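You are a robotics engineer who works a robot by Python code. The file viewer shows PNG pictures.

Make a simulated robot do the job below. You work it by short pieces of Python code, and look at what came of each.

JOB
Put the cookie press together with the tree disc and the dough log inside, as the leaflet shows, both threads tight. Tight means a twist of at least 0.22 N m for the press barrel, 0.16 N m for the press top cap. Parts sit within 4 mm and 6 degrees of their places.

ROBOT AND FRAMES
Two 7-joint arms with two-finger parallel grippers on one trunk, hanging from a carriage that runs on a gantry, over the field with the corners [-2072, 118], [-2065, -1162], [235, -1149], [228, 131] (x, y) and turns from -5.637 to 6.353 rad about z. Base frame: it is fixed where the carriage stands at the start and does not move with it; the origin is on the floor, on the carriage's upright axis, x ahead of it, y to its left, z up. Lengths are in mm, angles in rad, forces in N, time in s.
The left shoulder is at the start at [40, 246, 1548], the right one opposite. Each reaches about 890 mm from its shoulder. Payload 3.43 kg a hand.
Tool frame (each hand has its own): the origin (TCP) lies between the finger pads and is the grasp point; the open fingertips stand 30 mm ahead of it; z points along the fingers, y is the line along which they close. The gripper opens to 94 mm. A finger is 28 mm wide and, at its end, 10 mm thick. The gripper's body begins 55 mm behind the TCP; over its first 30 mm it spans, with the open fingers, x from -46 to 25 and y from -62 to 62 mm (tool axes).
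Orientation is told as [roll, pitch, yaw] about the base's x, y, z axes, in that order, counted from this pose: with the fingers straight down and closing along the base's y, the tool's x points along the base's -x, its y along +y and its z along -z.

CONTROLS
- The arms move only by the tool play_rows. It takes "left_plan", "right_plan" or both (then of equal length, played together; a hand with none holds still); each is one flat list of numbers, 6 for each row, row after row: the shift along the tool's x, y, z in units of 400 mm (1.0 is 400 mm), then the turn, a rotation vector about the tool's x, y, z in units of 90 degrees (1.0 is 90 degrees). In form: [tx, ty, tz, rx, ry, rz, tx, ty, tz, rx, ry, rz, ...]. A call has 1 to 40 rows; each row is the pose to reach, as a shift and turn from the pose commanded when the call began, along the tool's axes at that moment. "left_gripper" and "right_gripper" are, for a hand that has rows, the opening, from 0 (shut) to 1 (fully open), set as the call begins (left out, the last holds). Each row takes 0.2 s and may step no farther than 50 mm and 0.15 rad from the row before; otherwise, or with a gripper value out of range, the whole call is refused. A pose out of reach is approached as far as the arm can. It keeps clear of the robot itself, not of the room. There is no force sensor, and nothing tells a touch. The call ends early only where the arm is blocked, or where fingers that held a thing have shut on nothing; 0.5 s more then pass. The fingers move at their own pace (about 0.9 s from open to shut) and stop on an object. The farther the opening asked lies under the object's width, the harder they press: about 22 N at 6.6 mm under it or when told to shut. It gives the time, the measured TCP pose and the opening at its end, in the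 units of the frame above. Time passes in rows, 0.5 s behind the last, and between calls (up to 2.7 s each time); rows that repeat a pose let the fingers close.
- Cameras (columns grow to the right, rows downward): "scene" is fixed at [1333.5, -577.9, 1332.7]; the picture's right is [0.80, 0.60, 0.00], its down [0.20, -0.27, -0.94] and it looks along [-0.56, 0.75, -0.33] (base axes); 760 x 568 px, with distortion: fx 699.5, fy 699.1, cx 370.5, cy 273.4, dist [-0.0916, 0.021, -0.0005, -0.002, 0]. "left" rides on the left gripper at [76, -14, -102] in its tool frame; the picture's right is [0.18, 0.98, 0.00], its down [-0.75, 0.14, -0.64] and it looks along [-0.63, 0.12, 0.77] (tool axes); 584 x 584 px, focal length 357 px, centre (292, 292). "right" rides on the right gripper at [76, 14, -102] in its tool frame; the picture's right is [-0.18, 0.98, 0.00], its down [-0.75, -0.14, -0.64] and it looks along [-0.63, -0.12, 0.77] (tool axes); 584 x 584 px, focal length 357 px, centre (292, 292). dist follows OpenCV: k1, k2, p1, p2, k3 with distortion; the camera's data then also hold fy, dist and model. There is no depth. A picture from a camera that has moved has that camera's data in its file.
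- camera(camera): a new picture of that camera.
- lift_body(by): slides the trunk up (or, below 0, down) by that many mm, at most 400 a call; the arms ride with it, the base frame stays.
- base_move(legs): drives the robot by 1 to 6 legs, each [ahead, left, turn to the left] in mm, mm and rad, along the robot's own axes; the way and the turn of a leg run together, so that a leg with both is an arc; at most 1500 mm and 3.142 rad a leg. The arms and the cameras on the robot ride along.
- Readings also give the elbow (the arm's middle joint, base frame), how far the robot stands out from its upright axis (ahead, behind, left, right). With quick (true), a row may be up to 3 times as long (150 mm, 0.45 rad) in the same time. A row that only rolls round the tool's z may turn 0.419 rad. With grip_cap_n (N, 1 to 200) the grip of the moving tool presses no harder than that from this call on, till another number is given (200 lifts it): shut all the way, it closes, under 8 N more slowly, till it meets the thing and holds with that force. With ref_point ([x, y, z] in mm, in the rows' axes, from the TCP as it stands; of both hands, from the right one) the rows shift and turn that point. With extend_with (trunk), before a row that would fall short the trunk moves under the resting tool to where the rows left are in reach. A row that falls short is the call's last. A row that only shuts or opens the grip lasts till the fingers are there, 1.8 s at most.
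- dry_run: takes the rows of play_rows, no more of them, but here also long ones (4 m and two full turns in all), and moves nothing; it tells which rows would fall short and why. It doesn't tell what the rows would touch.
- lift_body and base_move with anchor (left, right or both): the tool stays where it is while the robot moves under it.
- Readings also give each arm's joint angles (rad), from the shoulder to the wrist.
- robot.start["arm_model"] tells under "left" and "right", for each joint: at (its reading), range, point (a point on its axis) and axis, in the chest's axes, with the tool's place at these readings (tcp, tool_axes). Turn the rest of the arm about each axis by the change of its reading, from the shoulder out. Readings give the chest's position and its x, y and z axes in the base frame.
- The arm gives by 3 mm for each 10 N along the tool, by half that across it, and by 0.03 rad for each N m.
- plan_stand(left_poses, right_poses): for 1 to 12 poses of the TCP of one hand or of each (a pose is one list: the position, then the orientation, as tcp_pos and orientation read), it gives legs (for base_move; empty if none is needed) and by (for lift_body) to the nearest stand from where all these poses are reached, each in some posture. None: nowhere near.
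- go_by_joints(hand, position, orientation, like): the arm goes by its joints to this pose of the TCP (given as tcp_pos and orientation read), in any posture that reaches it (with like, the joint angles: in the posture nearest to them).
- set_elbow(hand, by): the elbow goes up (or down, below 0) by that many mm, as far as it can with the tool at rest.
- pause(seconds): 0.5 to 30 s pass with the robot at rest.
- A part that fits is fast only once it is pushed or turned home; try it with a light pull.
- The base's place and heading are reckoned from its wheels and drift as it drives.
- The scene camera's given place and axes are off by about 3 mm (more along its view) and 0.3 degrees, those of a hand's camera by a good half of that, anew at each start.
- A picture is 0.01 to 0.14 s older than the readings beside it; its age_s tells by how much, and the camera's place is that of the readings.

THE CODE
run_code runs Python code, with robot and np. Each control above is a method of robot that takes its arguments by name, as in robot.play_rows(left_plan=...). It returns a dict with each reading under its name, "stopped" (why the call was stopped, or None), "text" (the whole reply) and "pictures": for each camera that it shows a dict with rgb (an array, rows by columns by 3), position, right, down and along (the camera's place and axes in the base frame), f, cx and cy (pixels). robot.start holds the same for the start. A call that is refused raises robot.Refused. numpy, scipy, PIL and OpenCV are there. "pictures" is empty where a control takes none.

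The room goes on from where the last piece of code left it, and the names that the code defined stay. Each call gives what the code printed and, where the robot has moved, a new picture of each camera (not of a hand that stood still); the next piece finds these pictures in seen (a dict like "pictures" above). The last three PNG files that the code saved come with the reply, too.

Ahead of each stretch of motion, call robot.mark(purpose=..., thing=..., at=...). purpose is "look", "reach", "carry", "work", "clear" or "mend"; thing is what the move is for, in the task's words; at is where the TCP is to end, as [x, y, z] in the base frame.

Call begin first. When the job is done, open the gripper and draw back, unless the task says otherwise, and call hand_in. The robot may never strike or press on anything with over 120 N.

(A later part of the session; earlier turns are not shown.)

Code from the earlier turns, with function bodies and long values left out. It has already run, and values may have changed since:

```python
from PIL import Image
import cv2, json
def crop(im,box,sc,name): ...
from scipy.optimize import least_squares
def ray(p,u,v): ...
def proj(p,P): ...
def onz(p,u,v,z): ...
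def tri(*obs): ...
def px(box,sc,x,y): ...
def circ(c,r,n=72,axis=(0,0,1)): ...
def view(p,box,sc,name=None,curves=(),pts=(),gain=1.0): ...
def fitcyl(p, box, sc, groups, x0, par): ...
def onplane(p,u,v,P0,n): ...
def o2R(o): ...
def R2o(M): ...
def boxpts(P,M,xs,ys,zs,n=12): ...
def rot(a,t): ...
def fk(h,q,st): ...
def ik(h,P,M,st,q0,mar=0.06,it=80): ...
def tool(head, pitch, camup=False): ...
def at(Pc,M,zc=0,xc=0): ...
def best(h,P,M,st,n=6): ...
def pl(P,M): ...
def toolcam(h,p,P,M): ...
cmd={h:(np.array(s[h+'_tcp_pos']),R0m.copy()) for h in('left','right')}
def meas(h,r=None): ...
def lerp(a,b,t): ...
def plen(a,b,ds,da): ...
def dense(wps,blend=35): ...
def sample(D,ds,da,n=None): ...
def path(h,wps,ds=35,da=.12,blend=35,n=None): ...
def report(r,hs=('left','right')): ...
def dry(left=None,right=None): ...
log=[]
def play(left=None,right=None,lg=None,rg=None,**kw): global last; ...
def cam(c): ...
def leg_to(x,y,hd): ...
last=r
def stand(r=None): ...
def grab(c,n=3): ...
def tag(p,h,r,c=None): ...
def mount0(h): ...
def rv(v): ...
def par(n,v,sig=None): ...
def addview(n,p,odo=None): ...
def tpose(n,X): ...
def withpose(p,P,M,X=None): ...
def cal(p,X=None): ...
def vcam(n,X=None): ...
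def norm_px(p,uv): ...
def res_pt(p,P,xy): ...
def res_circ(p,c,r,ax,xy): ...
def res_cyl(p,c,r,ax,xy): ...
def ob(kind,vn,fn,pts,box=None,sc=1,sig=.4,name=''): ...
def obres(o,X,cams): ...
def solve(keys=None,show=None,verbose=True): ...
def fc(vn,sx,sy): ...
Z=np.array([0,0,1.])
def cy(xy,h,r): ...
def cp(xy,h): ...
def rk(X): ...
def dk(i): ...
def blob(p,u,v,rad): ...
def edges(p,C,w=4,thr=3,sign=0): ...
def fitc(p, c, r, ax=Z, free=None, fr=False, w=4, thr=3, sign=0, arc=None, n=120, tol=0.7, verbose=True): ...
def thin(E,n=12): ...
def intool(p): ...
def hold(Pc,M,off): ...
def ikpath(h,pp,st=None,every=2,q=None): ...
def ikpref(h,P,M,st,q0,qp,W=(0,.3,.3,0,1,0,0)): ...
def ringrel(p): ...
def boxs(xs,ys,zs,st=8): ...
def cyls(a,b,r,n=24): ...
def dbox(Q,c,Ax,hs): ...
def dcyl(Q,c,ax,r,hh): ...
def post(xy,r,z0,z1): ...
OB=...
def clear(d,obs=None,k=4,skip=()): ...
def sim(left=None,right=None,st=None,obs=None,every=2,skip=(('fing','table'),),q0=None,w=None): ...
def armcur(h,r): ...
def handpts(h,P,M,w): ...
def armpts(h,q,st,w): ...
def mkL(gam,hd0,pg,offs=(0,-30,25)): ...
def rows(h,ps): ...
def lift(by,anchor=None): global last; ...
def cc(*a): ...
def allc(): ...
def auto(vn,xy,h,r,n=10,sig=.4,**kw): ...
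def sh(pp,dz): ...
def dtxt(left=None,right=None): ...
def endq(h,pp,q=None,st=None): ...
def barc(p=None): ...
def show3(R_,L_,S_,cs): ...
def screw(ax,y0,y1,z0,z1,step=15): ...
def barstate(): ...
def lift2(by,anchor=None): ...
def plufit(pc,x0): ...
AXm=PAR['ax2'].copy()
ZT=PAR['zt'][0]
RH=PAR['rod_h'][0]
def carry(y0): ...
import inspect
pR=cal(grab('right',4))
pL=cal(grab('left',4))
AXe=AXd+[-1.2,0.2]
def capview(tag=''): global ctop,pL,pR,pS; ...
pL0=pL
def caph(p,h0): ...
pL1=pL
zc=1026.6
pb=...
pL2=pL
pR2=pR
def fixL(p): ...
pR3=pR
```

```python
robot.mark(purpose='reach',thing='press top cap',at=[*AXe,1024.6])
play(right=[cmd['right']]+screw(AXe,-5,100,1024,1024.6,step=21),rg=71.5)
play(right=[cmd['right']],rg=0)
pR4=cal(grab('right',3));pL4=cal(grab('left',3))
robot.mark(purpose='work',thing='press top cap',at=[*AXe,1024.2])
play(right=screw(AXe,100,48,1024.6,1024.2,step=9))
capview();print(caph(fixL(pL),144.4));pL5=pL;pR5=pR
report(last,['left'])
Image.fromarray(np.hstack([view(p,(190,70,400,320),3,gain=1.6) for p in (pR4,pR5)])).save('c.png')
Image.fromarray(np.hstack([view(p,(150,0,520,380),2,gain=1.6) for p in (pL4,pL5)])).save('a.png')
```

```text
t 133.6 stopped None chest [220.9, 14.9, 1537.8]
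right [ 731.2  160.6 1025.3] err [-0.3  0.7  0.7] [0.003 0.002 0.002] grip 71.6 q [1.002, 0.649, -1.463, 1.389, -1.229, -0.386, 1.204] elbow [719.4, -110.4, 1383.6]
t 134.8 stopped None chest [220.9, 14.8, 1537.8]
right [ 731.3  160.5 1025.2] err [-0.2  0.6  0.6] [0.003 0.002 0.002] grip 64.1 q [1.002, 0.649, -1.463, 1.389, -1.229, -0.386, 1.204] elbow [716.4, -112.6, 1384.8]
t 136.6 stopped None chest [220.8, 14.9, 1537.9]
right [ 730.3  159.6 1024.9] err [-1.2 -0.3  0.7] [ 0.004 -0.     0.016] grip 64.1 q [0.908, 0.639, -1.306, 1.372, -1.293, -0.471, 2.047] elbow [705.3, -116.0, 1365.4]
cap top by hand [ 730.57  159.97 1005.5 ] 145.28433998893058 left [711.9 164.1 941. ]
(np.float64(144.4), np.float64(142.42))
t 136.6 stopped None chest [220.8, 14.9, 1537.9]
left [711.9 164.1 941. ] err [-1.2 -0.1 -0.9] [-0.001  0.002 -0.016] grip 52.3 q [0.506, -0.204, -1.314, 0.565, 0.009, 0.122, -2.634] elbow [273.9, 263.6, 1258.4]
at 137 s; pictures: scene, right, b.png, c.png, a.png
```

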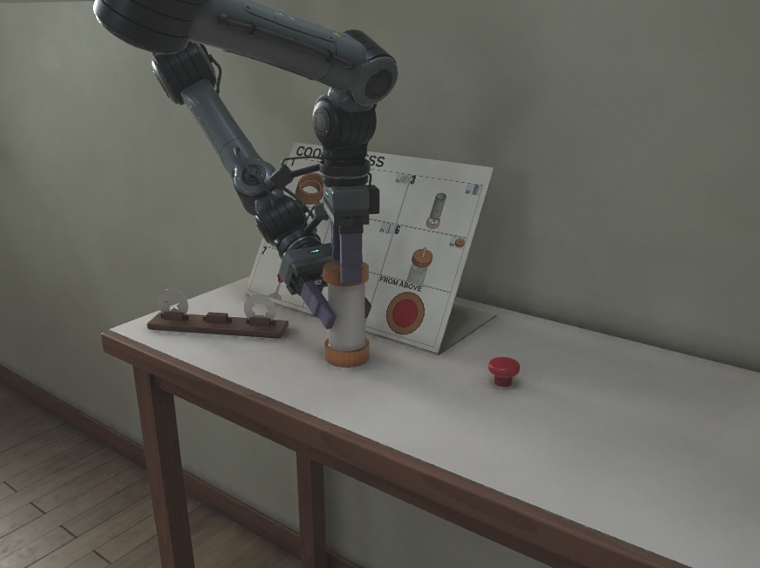

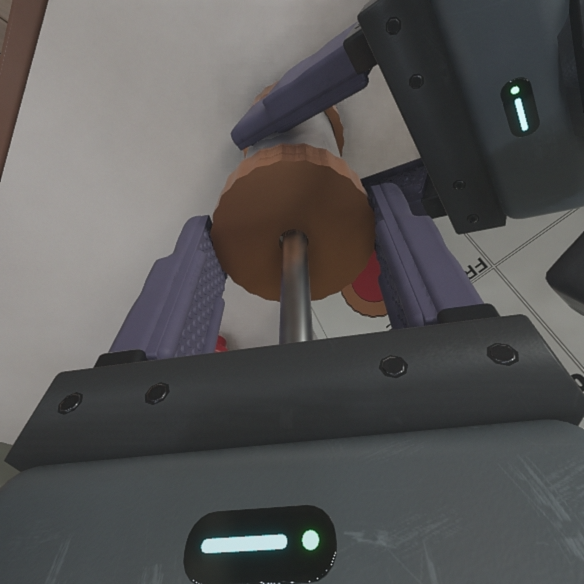

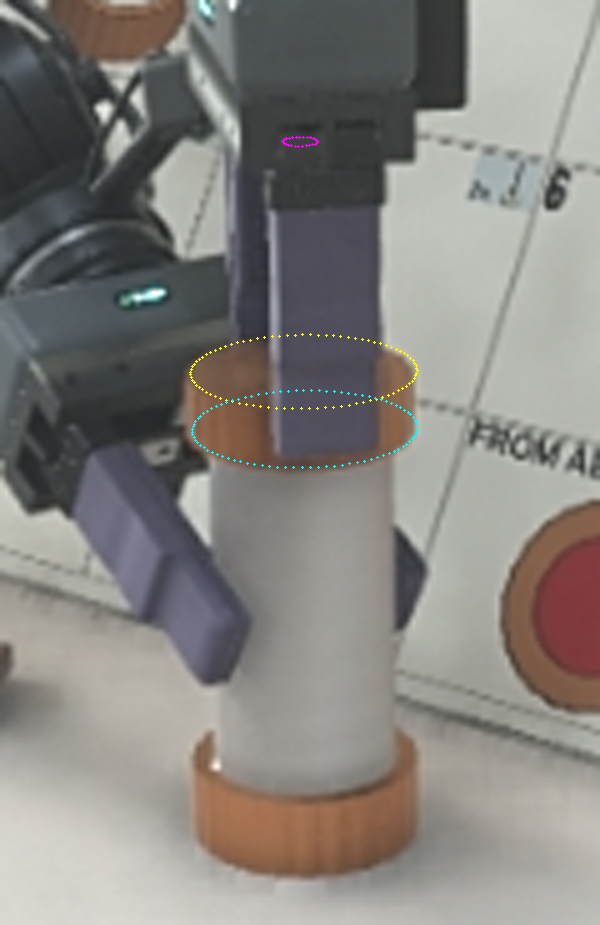

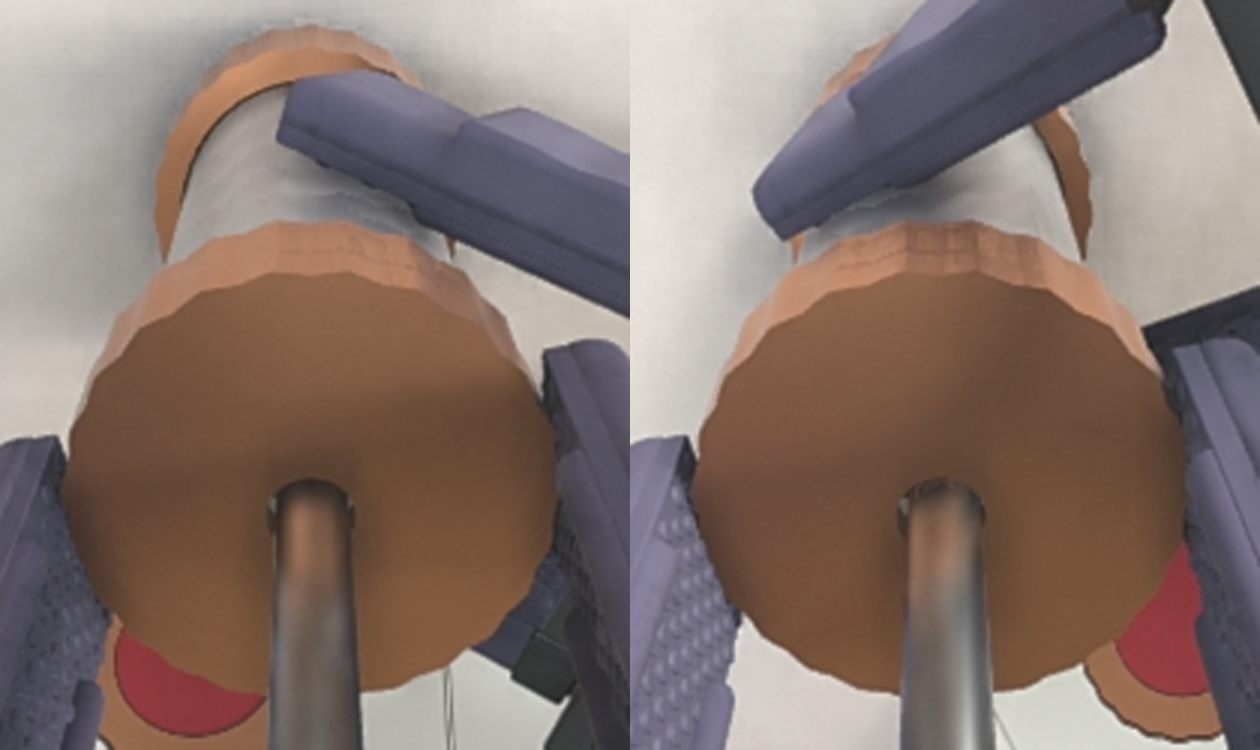

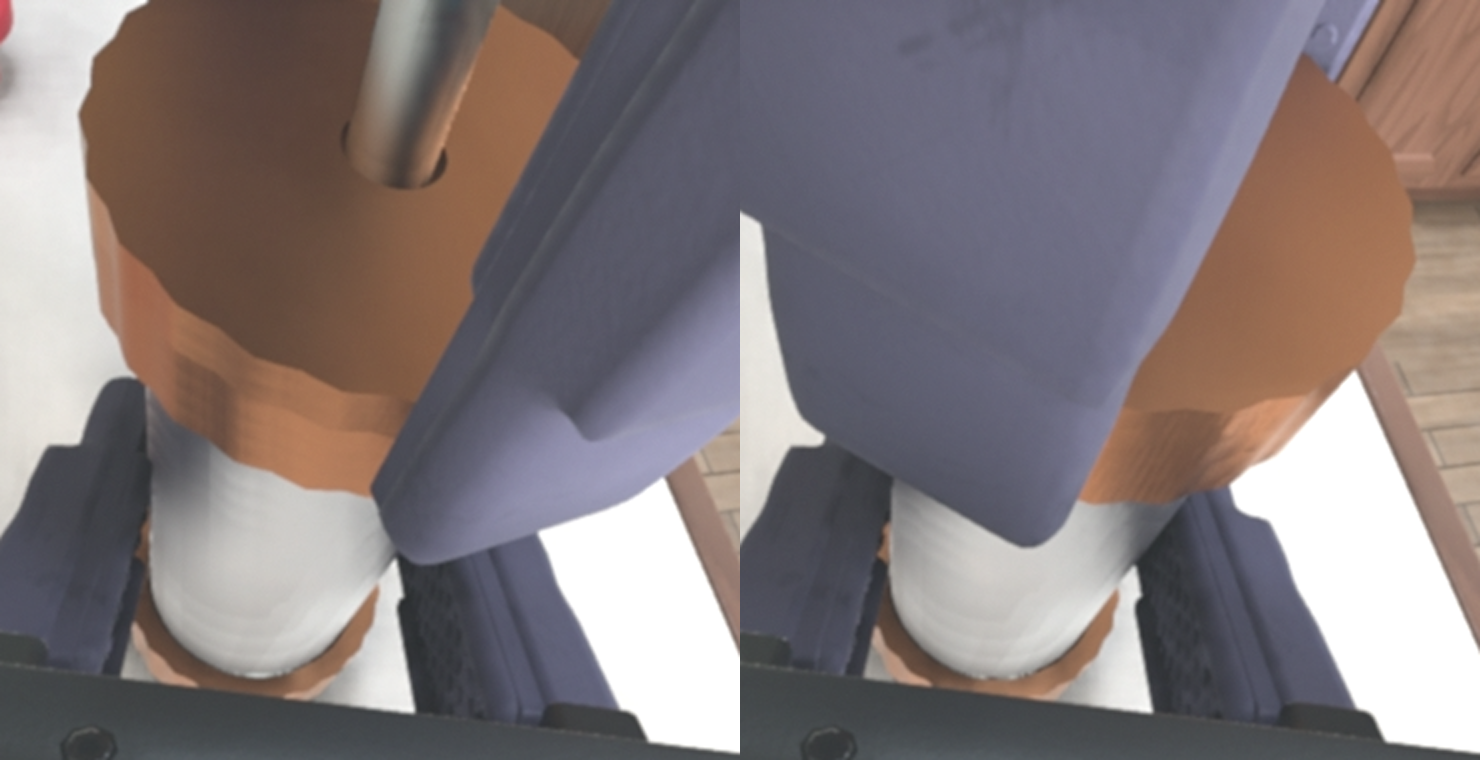

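```python
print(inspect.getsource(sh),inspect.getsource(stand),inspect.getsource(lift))
for c_,r_ in log:
    if 'anchor' in r_['text'] or 'trunk' in r_['text'][:200]: print(r_['text'][:160].replace('\n',' '))
KN=np.array([955.3,227.7])
pS=cal(grab('scene',10))
u=proj(pS,np.r_[KN,ZT+18])[0]
cur=[circ(np.r_[KN,ZT],12.7,40),circ(np.r_[KN,ZT+24.5],22.5,60),circ(np.r_[KN,ZT+32.5],3,10)]
a=view(pS,(u[0]-25,u[1]-25,u[0]+25,u[1]+25),12,None,cur,gain=1.5);b=view(pS,(u[0]-25,u[1]-25,u[0]+25,u[1]+25),12,None,gain=1.5)
Image.fromarray(np.hstack([a,b])).save('a.png')
for pitch in (75,70,65,60):
  for by in (-50,-70,-90,-110,-130):
    Mk=tool(35,pitch)
    g=at(np.r_[KN,ZT+24.5],Mk,17);ov=at(np.r_[AXm,ZT+RH+24.5+10],Mk,17);dn=at(np.r_[AXm,ZT+RH+24.5-25],Mk,17)
    w=[(np.r_[AXe,1125],tool(48,90))]+sh([(g[0]+[-60,-20,150],Mk),g,(g[0]+[-20,0,150],Mk),ov,dn],by)
    t=dtxt(right=w);print(pitch,by,t[:170])
    if t.startswith('every'):break
```

```text
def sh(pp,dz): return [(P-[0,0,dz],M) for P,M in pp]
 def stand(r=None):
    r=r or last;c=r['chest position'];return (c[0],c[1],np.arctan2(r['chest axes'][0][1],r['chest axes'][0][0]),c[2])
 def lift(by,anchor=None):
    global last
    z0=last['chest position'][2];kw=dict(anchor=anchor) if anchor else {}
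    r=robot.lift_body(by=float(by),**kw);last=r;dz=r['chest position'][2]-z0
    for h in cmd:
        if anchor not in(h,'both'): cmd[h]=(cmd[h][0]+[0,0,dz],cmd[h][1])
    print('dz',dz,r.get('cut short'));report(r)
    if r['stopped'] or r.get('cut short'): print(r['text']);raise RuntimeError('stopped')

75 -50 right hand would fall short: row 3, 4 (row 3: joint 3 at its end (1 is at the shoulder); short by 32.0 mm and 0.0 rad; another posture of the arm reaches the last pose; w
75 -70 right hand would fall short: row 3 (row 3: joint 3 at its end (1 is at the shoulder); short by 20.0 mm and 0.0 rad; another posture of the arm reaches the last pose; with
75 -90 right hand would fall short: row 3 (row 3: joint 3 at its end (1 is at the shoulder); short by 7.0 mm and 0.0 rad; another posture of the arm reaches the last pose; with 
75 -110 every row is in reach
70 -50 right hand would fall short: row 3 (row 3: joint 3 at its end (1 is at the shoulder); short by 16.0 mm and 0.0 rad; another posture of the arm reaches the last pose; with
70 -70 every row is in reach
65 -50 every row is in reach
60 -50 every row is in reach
at 137 s; pictures: scene, a.png
```

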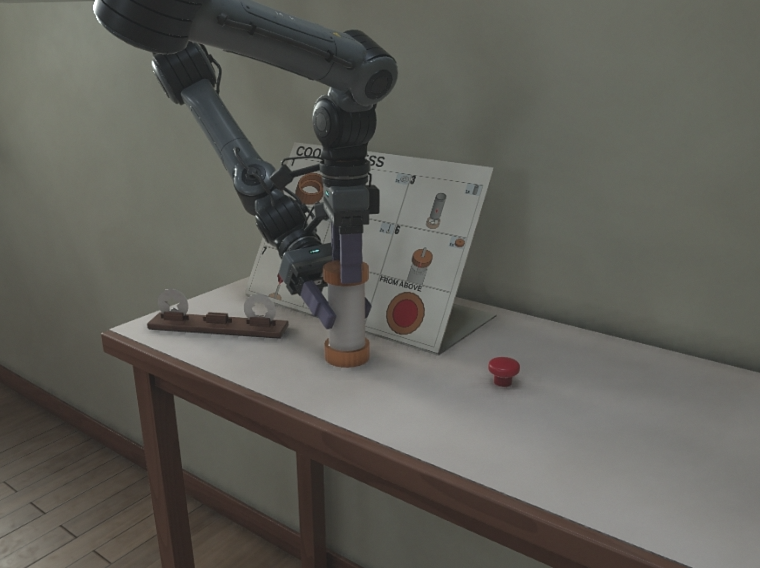

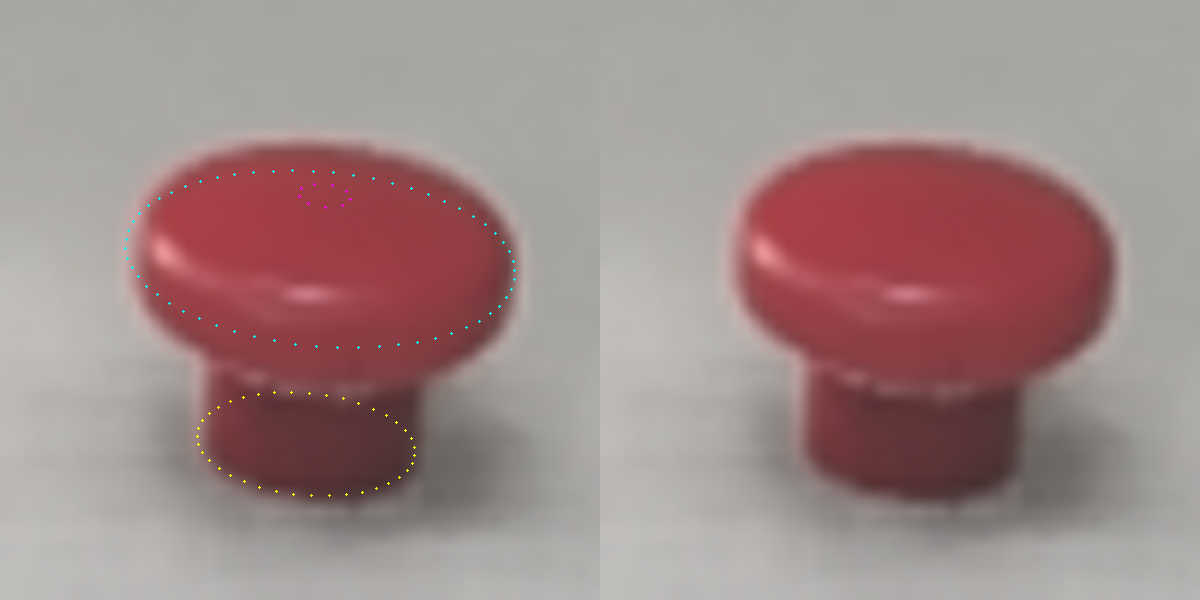

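```python
print(OB.keys(),OB['press'],OB['rod'],OB['knob'])
BY=-85
Mk=tool(35,70);KH=23.5
gk=at(np.r_[KN+[.3,.3],ZT+KH],Mk,17)
hov=(gk[0]-Mk[:,2]*55+[0,0,-BY],Mk)
M48=tool(48,90)
pr=[cmd['right']]+path('right',[(np.r_[AXe,1132],M48),(np.r_[AXe+[110,30],1132],tool(42,80)),hov],ds=32,blend=30)
print(len(pr),dtxt(right=pr))
obs={k:v for k,v in OB.items() if k!='cap'}
q=sim(right=pr,every=1,obs=obs,w={'right':72})
st=stand();st2=(*st[:3],st[3]+BY)
q=sim(left=[cmd['left']]*3,right=[(hov[0]+[0,0,BY],Mk),(gk[0]-Mk[:,2]*25,Mk),gk],st=st2,q0=q,every=1,obs={k:v for k,v in obs.items()},w={'right':72})
```

```text
dict_keys(['table', 'wall', 'leaf', 'rack', 'flower', 'star', 'press', 'knob', 'cap', 'rod']) <function post.<locals>.<lambda> at 0x7fa52f2ffec0> <function post.<locals>.<lambda> at 0x7fa52f05e840> <function post.<locals>.<lambda> at 0x7fa52f0540e0>
14 every row is in reach
0 r [ 732.  160. 1024.] [ 0.91  0.64 -1.3   1.37 -1.3  -0.47  2.06] 0.0 [(5.2, 'body', 'rod')] gap 9
1 r [ 732.  160. 1035.] [ 0.92  0.64 -1.3   1.4  -1.33 -0.47  2.09] 0.001 [(9.5, 'fing', 'press')] gap 9
2 r [ 732.  160. 1055.] [ 0.94  0.66 -1.28  1.45 -1.38 -0.46  2.13] 0.0 [(27.3, 'fing', 'press')] gap 9
3 r [ 732.  160. 1087.] [ 1.05  0.7  -1.36  1.53 -1.41 -0.39  2.23] 0.0 [(30.8, 'fing', 'rod')] gap 13
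4 r [ 734.  161. 1118.] [ 1.18  0.72 -1.47  1.6  -1.41 -0.3   2.3 ] 0.0 [(32.2, 'fing', 'rod')] gap 23
5 r [ 759.  167. 1132.] [ 1.2   0.73 -1.46  1.56 -1.4  -0.3   2.28] 0.0 [(33.5, 'fing', 'rod')] gap 51
6 r [ 789.  176. 1132.] [ 1.21  0.73 -1.45  1.48 -1.35 -0.31  2.22] 0.0 [(45.7, 'fing', 'rod')] gap 79
7 r [ 819.  184. 1132.] [ 1.22  0.72 -1.45  1.4  -1.29 -0.32  2.16] 0.0 [(71.4, 'fing', 'rod')] gap 109
8 r [ 848.  191. 1122.] [ 1.21  0.71 -1.46  1.3  -1.21 -0.33  2.1 ] 0.0 [(97.3, 'fing', 'rod')] gap 136
9 r [ 871.  197. 1102.] [ 1.19  0.68 -1.47  1.2  -1.12 -0.33  2.04] 0.0 [(107.3, 'cam', 'rod')] gap 142
10 r [ 892.  203. 1080.] [ 1.16  0.64 -1.49  1.09 -1.02 -0.33  1.97] 0.0 [(92.8, 'cam', 'rod')] gap 136
11 r [ 914.  208. 1058.] [ 1.14  0.59 -1.5   0.95 -0.92 -0.3   1.92] 0.0 [(82.8, 'cam', 'rod')] gap 137
12 r [ 928.  212. 1044.] [ 1.12  0.54 -1.51  0.84 -0.86 -0.28  1.87] 0.0 [(80.1, 'cam', 'rod')] gap 140
13 r [ 935.  214. 1036.] [ 1.12  0.51 -1.52  0.78 -0.83 -0.26  1.85] 0.0 [(81.0, 'cam', 'rod')] gap 142
0 l [713. 164. 942.] [ 0.5   0.01 -1.29  1.1  -0.04 -0.22 -2.6 ] 0.001 [(-1.7, 'fing', 'press')] r [935. 214. 951.] [ 1.12  0.51 -1.52  0.78 -0.83 -0.26  1.85] 0.0 [(33.1, 'fing', 'knob')] gap 102
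1 l [713. 164. 942.] [ 0.5   0.01 -1.29  1.1  -0.04 -0.22 -2.6 ] 0.001 [(-1.7, 'fing', 'press')] r [944. 220. 923.] [ 1.09  0.38 -1.55  0.52 -0.77 -0.16  1.77] 0.0 [(13.2, 'fing', 'knob')] gap 86
2 l [713. 164. 942.] [ 0.5   0.01 -1.29  1.1  -0.04 -0.22 -2.6 ] 0.001 [(-1.7, 'fing', 'press')] r [951. 225. 900.] [ 1.1   0.16 -2.27  0.2  -0.54  0.35  2.26] 0.001 [(12.9, 'fing', 'knob')] gap 78
at 137 s; pictures: scene
```

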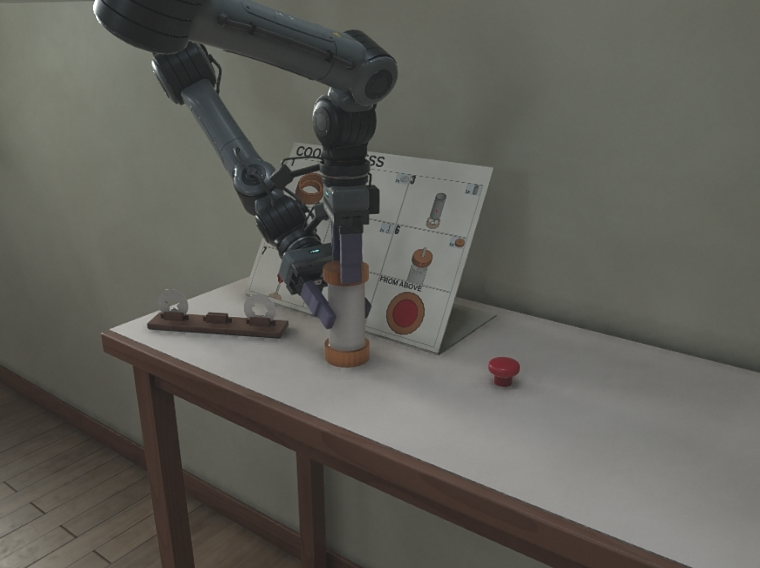

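```python
BY=-105
hov=(gk[0]-Mk[:,2]*55+[0,0,-BY],Mk)
pr=[cmd['right']]+path('right',[(np.r_[AXe,1132],M48),(np.r_[AXe+[110,30],1132],tool(42,80)),hov],ds=32,blend=30)
ov=at(np.r_[AXm,ZT+RH+KH+25],Mk,17);dn=at(np.r_[AXm,ZT+RH+KH-28],Mk,17)
t=dtxt(right=pr+sh([gk,(gk[0]+[-20,0,150],Mk),ov,dn],BY));print(t)
obs2={k:v for k,v in OB.items() if k not in('cap','knob')}
st2=(*st[:3],st[3]+BY)
q=sim(right=pr,every=20,obs=obs2,w={'right':72})
q['left']=ik('left',*cmd['left'],st2,q['left'])[0]
q=sim(right=[(hov[0]+[0,0,BY],Mk),(gk[0]-Mk[:,2]*25,Mk),gk],st=st2,q0=q,every=1,obs=obs2,w={'right':72})
print(q['left'],clear(armpts('left',q['left'],st2,53),{k:OB[k] for k in('leaf','wall','rack','flower','star')},2))
assert t.startswith('every')
robot.mark(purpose='reach',thing='press knob',at=list(gk[0]))
play(right=pr,rg=72)
report(last,['left'])
pRk=cal(grab('right',4))
cur=[circ(np.r_[KN,ZT],12.7,40),circ(np.r_[KN,ZT+KH],22.5,60)]
u=proj(pRk,np.r_[KN,ZT+18])[0]
view(pRk,(u[0]-50,u[1]-50,u[0]+50,u[1]+50),8,'a.png',cur,gain=1.3)
```

```text
every row is in reach
0 r [ 732.  160. 1024.] [ 0.91  0.64 -1.3   1.37 -1.3  -0.47  2.06] 0.0 [(5.2, 'body', 'rod')] gap 9
13 r [ 935.  214. 1056.] [ 1.14  0.55 -1.5   0.85 -0.87 -0.29  1.88] 0.0 [(91.3, 'cam', 'rod')] gap 149
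0 r [935. 214. 951.] [ 1.14  0.55 -1.5   0.85 -0.87 -0.29  1.88] 0.0 [(55.8, 'cam', 'press')] gap 102
1 r [944. 220. 923.] [ 1.12  0.45 -1.53  0.65 -0.81 -0.21  1.8 ] 0.001 [(59.1, 'cam', 'press')] gap 86
2 r [951. 225. 900.] [ 1.1   0.27 -1.56  0.31 -0.75 -0.08  1.7 ] 0.001 [(66.9, 'cam', 'press')] gap 78
[ 0.51  0.03 -1.28  1.18 -0.05 -0.27 -2.59] [(35.6, 'j5', 'leaf'), (38.7, 'fore', 'leaf')]
t 140.5 stopped None chest [220.8, 14.8, 1537.5]
right [ 934.6  213.8 1055.1] err [-0.8 -0.1 -1.3] [ 0.002 -0.002  0.001] grip 72.1 q [1.208, 0.548, -1.676, 0.874, -0.826, -0.199, 1.986] elbow [721.5, -60.7, 1427.2]
t 140.5 stopped None chest [220.8, 14.8, 1537.5]
left [712.1 163.6 941. ] err [-1.  -0.6 -0.9] [0.    0.002 0.001] grip 52.3 q [0.499, -0.204, -1.311, 0.572, 0.023, 0.112, -2.634] elbow [270.1, 258.6, 1258.8]
at 140 s; pictures: scene, right, a.png
```

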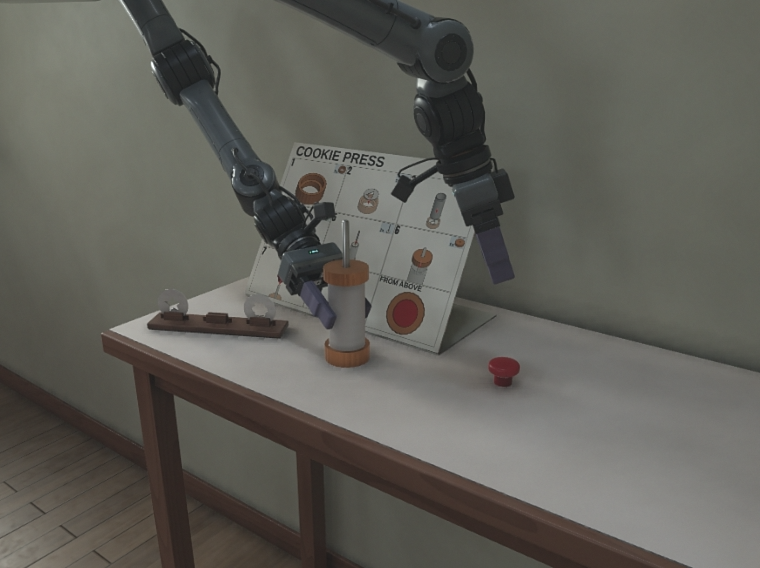

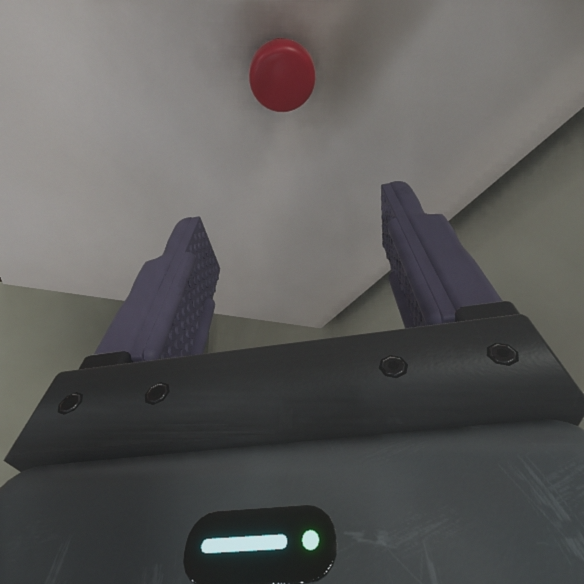

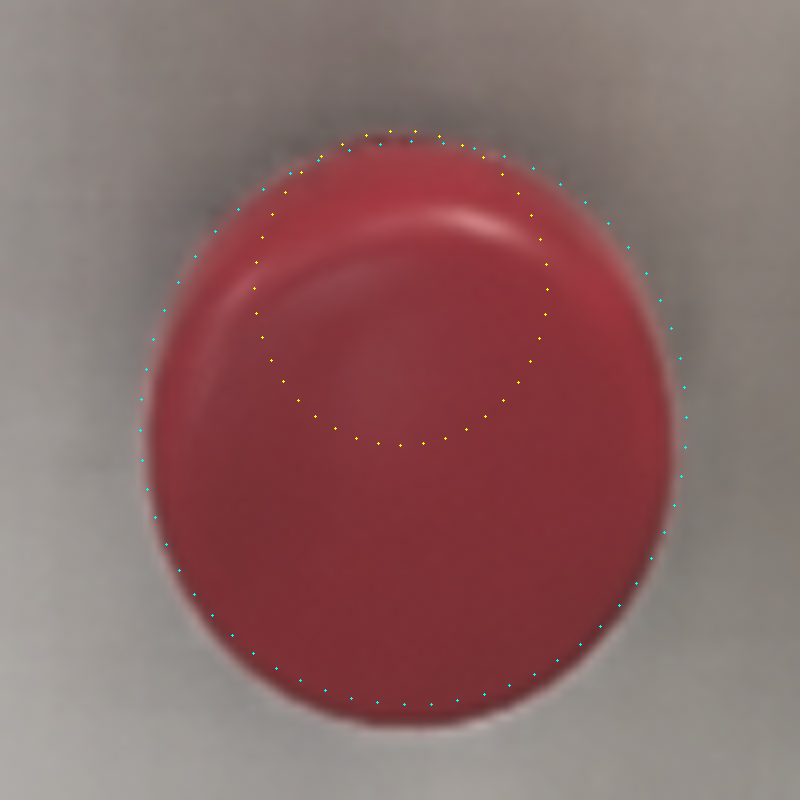

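```python
pLa=cal(grab('left',3));pSa=cal(grab('scene',6))
lift2(BY,'left')
print(cmd['right'][0],cmd['left'][0])
pRk2=cal(grab('right',4));pLb=cal(grab('left',3));pS=cal(grab('scene',6))
u=proj(pRk2,np.r_[KN,ZT+18])[0]
view(pRk2,(u[0]-70,u[1]-70,u[0]+70,u[1]+70),6,'a.png',cur,gain=1.3)
Image.fromarray(np.hstack([view(p,(0,0,584,584),1.2) for p in (pLa,pLb)])).save('b.png')
Image.fromarray(np.hstack([view(p,(290,205,400,375),5,curves=[circ(np.r_[AXm,ZT+RH],4.9,30),circ(np.r_[AXm,ZT],33.6)]) for p in (pSa,pS)])).save('c.png')
```

```text
dz -104.79999999999995 None
t 142.6 stopped None chest [219.9, 15.6, 1432.7]
left [711.9 163.6 941. ] err [-1.2 -0.6 -0.9] [0.001 0.003 0.001] grip 52.3 q [0.511, 0.031, -1.281, 1.18, -0.054, -0.272, -2.588] elbow [228.1, 327.5, 1141.9]
right [934.1 214.8 951.9] err [-1.3  0.9  0.3] [0.003 0.    0.001] grip 72.1 q [1.208, 0.55, -1.674, 0.878, -0.826, -0.201, 1.986] elbow [727.0, -60.8, 1321.0]
[934.35 214.3  951.1 ] [711.9 163.6 941.6]
at 143 s; pictures: scene, right, a.png, b.png, c.png
```

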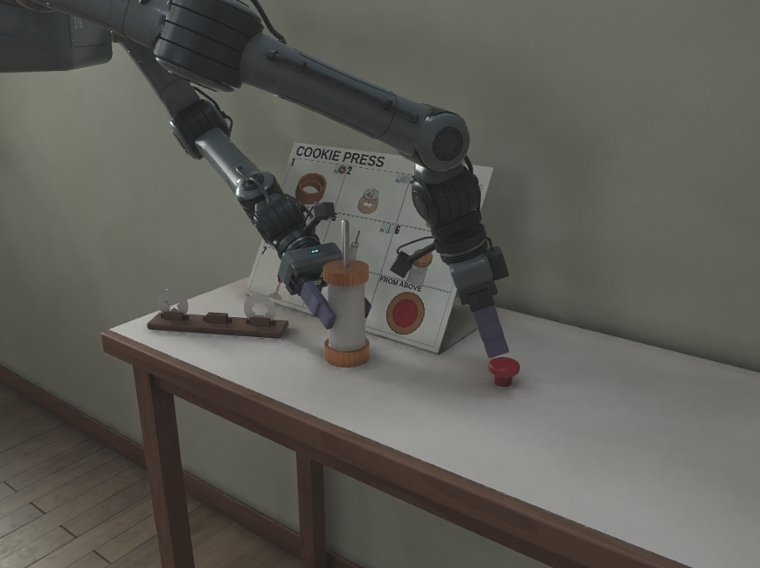

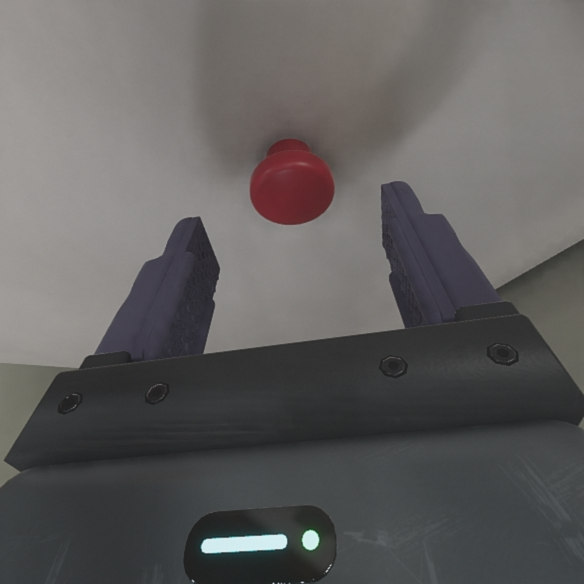

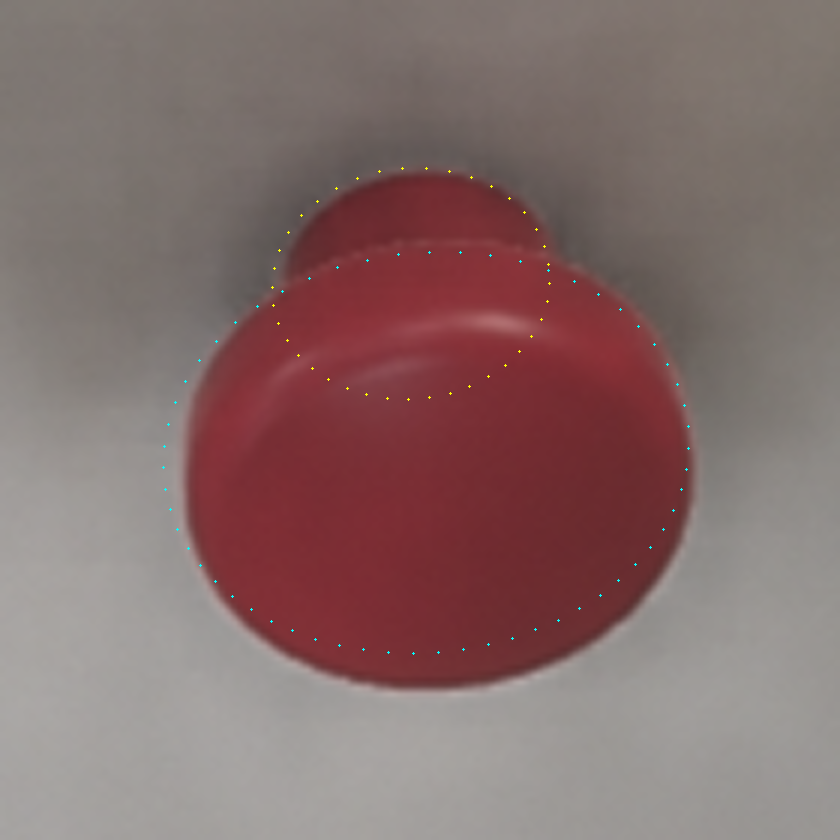

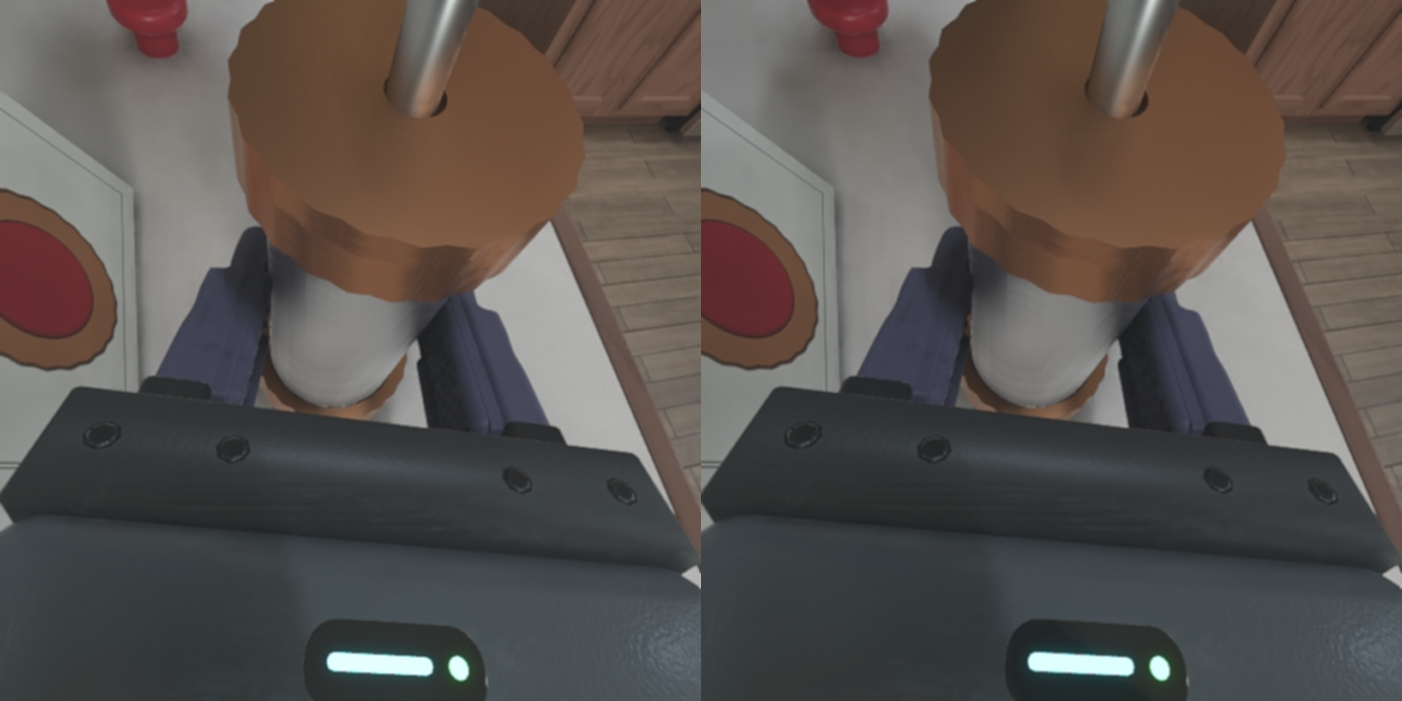

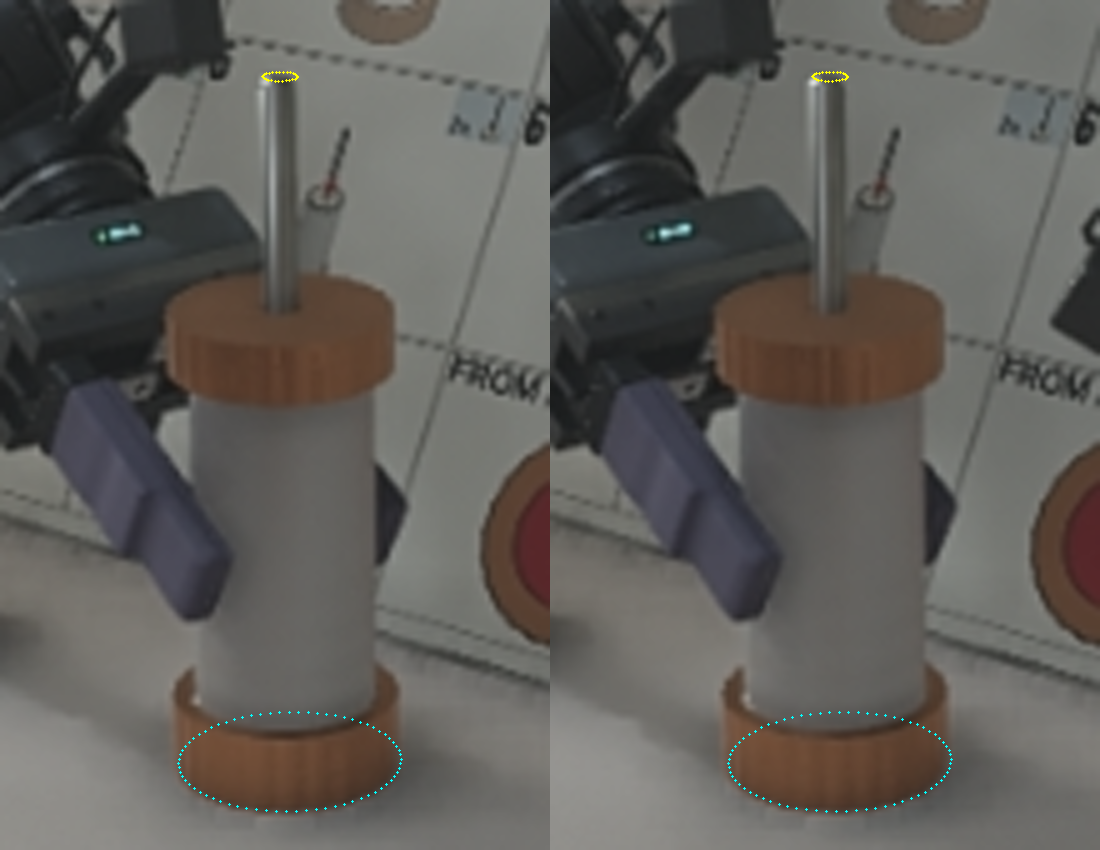

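```python
def redsup(p,c,half):
    u=proj(p,c)[0];x0,y0=int(u[0]-half),int(u[1]-half);x0=max(x0,0);y0=max(y0,0)
    im=p['rgb'][y0:y0+2*half,x0:x0+2*half].astype(np.float32);s=6
    im=cv2.resize(im,None,fx=s,fy=s,interpolation=cv2.INTER_CUBIC)
    red=im[...,0]+.5*im[...,2]-1.5*im[...,1]
    hi=np.median(red[red>.6*np.percentile(red,99)]);m=(red>hi*.5).astype(np.uint8)
    cs=max(cv2.findContours(m,cv2.RETR_EXTERNAL,cv2.CHAIN_APPROX_NONE)[0],key=cv2.contourArea)[:,0]
    return (cs+.5)/s-.5+[x0,y0]
TH=np.linspace(0,2*np.pi,72,endpoint=False);DIRS=np.c_[np.cos(TH),np.sin(TH)]
def knobpts(base,ax,h,R,b,c,rs):
    ax=np.array(ax)/np.linalg.norm(ax)
    return np.concatenate([circ(base+ax*(h+c*np.sin(t)),R-b+b*np.cos(t),90,ax) for t in np.linspace(-1.5,1.5,21)]+[circ(base,rs,90,ax)])
views=[(pS,26),(pRk,55),(pRk2,65)]
sup=[(redsup(p,np.r_[KN,ZT+18],hf)@DIRS.T).max(0) for p,hf in views]
def f(x):
    K=knobpts(np.r_[x[:2],ZT],Z,*x[2:7]);r=[]
    for i,((p,_),s) in enumerate(zip(views,sup)): r.append(((proj(p,K)+x[7+2*i:9+2*i])@DIRS.T).max(0)-s)
    return np.concatenate(r+[x[7:]*np.array([3,3,.7,.7,.7,.7])])
o=least_squares(f,np.r_[KN,24,21.7,6,6,12.5,np.zeros(6)],loss='soft_l1',f_scale=.4)
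print(np.round(o.x,2),o.fun.std());KS=o.x[2:7];KN2=o.x[:2]
def f2(x): return (proj(pRk2,knobpts(np.r_[x[:2],ZT],Z,*KS))@DIRS.T).max(0)-sup[2]
o2=least_squares(f2,KN2);print(o2.x,o2.fun.std())
```

```text
[954.77 228.59  23.54  21.64   0.99   4.77  12.7    0.04  -0.03  -2.08
   0.81  -0.22   1.24] 0.5577153940750491
[955.56 228.83] 0.24174200242827856
at 143 s; pictures: none, as the robot has not moved
```

```python
KN=np.array([955.4,228.7]);KH=23.6
gk=at(np.r_[KN,ZT+KH+.3],Mk,18)
pr=path('right',[gk],ds=20)
print(dtxt(right=pr))
robot.mark(purpose='reach',thing='press knob',at=list(gk[0]))
play(right=pr,rg=60)
pg0=cal(grab('right',3))
play(right=[cmd['right']],rg=0)
pg1=cal(grab('right',4));pS=cal(grab('scene',6))
def kcur(base,ax=Z): return [circ(base,KS[4],40,ax),circ(base+np.array(ax)*19.3,21.3,60,ax),circ(base+np.array(ax)*27.8,21.3,60,ax)]
Image.fromarray(np.hstack([view(p,(190,140,400,330),3,curves=kcur(np.r_[KN,ZT]),gain=1.3) for p in (pg0,pg1)])).save('a.png')
u=proj(pS,np.r_[KN,ZT+18])[0]
view(pS,(u[0]-40,u[1]-50,u[0]+40,u[1]+30),9,'b.png',kcur(np.r_[KN,ZT]),gain=1.4)
```

```text
every row is in reach
t 144.1 stopped None chest [220.1, 15.5, 1432.7]
right [950.9 222.8 901.2] err [ 0.5 -2.4  0.2] [ 0.004 -0.001  0.004] grip 59.9 q [1.122, 0.291, -1.716, 0.365, -0.731, 0.0, 1.838] elbow [681.4, 9.5, 1286.2]
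t 145.3 stopped None chest [220.0, 15.6, 1432.7]
right [951.4 223.2 901.4] err [ 1.  -2.   0.4] [ 0.005  0.001 -0.   ] grip 42.2 q [1.122, 0.284, -1.716, 0.353, -0.731, 0.003, 1.834] elbow [679.0, 10.5, 1287.1]
at 145 s; pictures: scene, right, a.png, b.png
```

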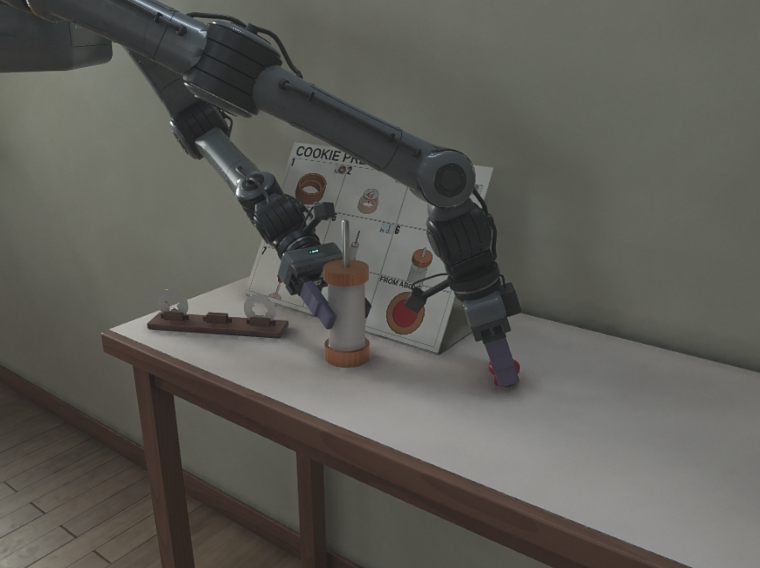

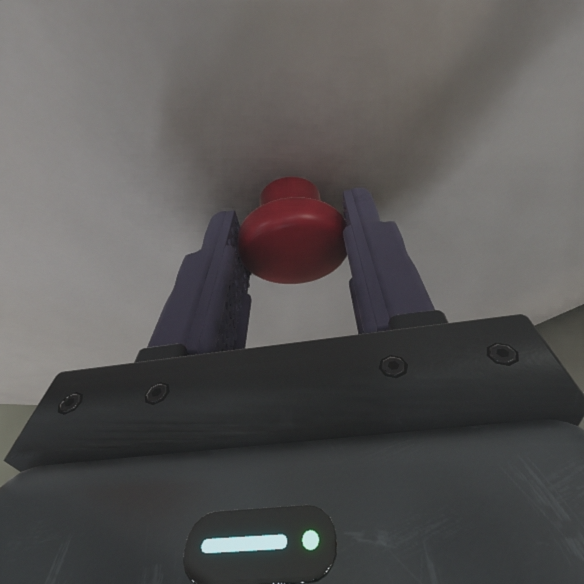

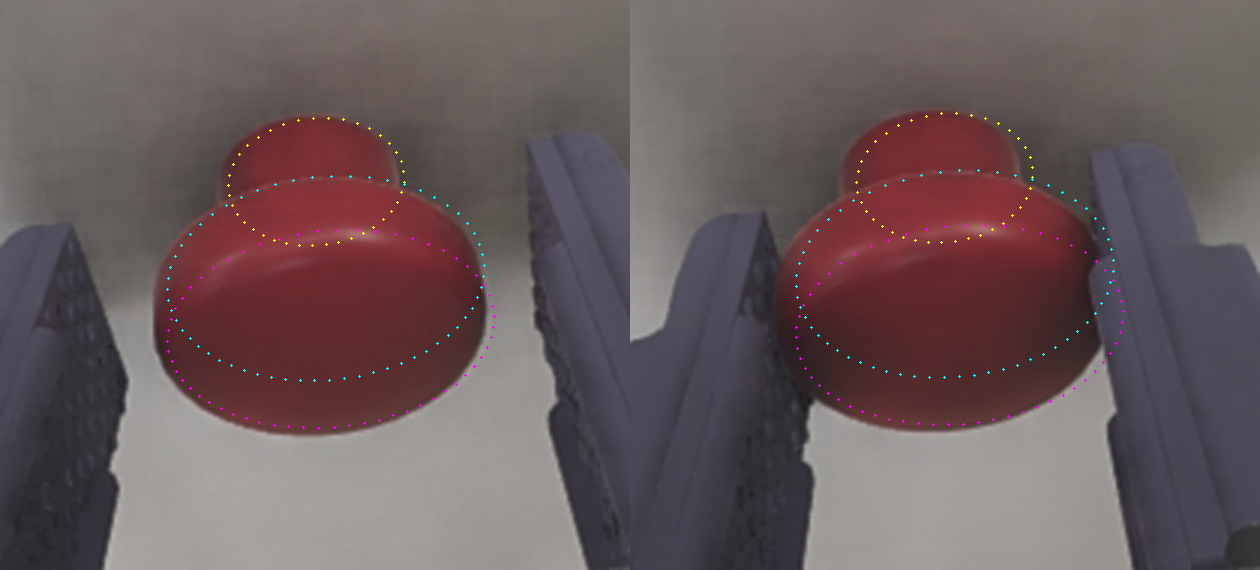

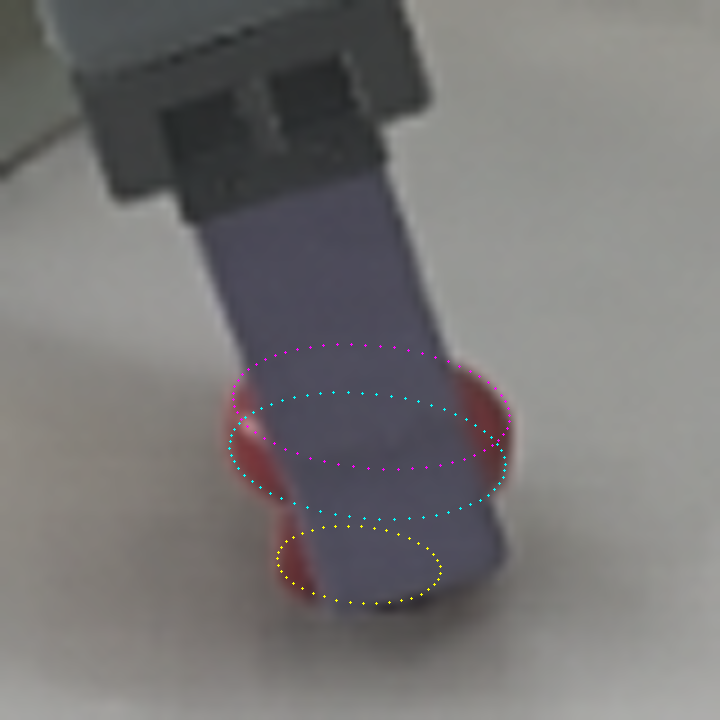

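```python
def kfit(p,base,ax,free,half=75,tilt=None,skip=35):
    s=(redsup(p,base+np.array(ax)*18,half)@DIRS.T).max(0)
    ok=abs(np.sin(TH+np.radians(8)))>np.sin(np.radians(skip))
    F=np.array(free,float);k=len(F)
    def g(x):
        a=np.array(ax)+(x[k:]@np.array(tilt) if tilt is not None else 0)
        return ((proj(p,knobpts(base+x[:k]@F,a,*KS))@DIRS.T).max(0)-s)[ok]
    o=least_squares(g,np.zeros(k+(len(tilt) if tilt is not None else 0)),loss='soft_l1',f_scale=.4)
    return base+o.x[:k]@F,o.x[k:],o.fun.std()
b1,_,e=kfit(pg1,np.r_[KN,ZT],Z,[[1,0,0],[0,1,0]]);P,Mm=pg1['tcp']
KB=Mm.T@(b1-P);KA=Mm.T@Z;print(b1,e,'in tool',KB,KA,'rim',KB+KA*KH)
AXr=AXm+[-.4,-.3]
ov=hold(np.r_[AXr,ZT+RH+12],Mk,KB)
pr=path('right',[(gk[0]+[-12,-8,90],Mk),(np.r_[880,200,ov[0][2]+5],Mk),(ov[0]+[20,6,12],Mk),ov],ds=35,blend=50)
print(len(pr),dtxt(right=pr+[(ov[0]-[0,0,45],Mk)]))
q=sim(right=pr,every=1,obs=obs2)
print([np.round(P+M@KB-np.r_[AXr,ZT+RH]) for P,M in pr[-7:]])
```

```text
[955.75 226.33 860.22] 5.6152173341010645 in tool [ 9.13 -0.13 40.51] [-0.34  0.   -0.94] rim [ 1.01 -0.02 18.35]
14 every row is in reach
0 r [949. 224. 912.] [ 1.14  0.36 -1.68  0.5  -0.76 -0.07  1.86] 0.0 [(65.0, 'cam', 'press')] gap 83
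1 r [946. 222. 934.] [ 1.17  0.45 -1.66  0.68 -0.8  -0.15  1.9 ] 0.0 [(62.0, 'cam', 'press')] gap 95
2 r [941. 219. 966.] [ 1.22  0.54 -1.63  0.85 -0.87 -0.21  1.96] 0.0 [(68.5, 'cam', 'press')] gap 117
3 r [933. 216. 998.] [ 1.26  0.61 -1.61  1.   -0.94 -0.26  2.02] 0.0 [(71.2, 'cam', 'rod')] gap 133
4 r [ 922.  213. 1029.] [ 1.3   0.67 -1.58  1.13 -1.01 -0.3   2.08] 0.0 [(66.2, 'cam', 'rod')] gap 129
5 r [ 910.  209. 1060.] [ 1.34  0.72 -1.56  1.25 -1.09 -0.32  2.15] 0.0 [(74.9, 'cam', 'rod')] gap 129
6 r [ 897.  205. 1090.] [ 1.38  0.76 -1.53  1.35 -1.17 -0.34  2.21] 0.0 [(92.9, 'cam', 'rod')] gap 133
7 r [ 879.  200. 1116.] [ 1.41  0.8  -1.51  1.47 -1.24 -0.35  2.3 ] 0.0 [(107.9, 'cam', 'rod')] gap 138
8 r [ 851.  192. 1132.] [ 1.42  0.83 -1.49  1.6  -1.31 -0.37  2.4 ] 0.0 [(111.4, 'fing', 'rod')] gap 135
9 r [ 819.  183. 1135.] [ 1.42  0.86 -1.48  1.73 -1.35 -0.39  2.51] 0.0 [(83.0, 'fing', 'rod')] gap 125
10 r [ 788.  174. 1137.] [ 1.41  0.88 -1.48  1.86 -1.39 -0.42  2.62] 0.0 [(55.6, 'fing', 'rod')] gap 99
11 r [ 756.  165. 1137.] [ 1.45  0.89 -1.54  1.98 -1.41 -0.42  2.75] 0.0 [(35.3, 'fing', 'rod')] gap 70
12 r [ 735.  159. 1133.] [ 1.47  0.89 -1.59  2.05 -1.41 -0.44  2.82] 0.0 [(28.9, 'fing', 'rod')] gap 51
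13 r [ 726.  156. 1127.] [ 1.46  0.88 -1.6   2.07 -1.41 -0.45  2.85] 0.001 [(27.0, 'fing', 'rod')] gap 40
[array([153.,  43.,   1.]), array([125.,  36.,  17.]), array([93., 27., 20.]), array([62., 18., 22.]), array([30.,  9., 22.]), array([ 9.,  3., 17.]), array([ 0.,  0., 12.])]
at 145 s; pictures: scene
```

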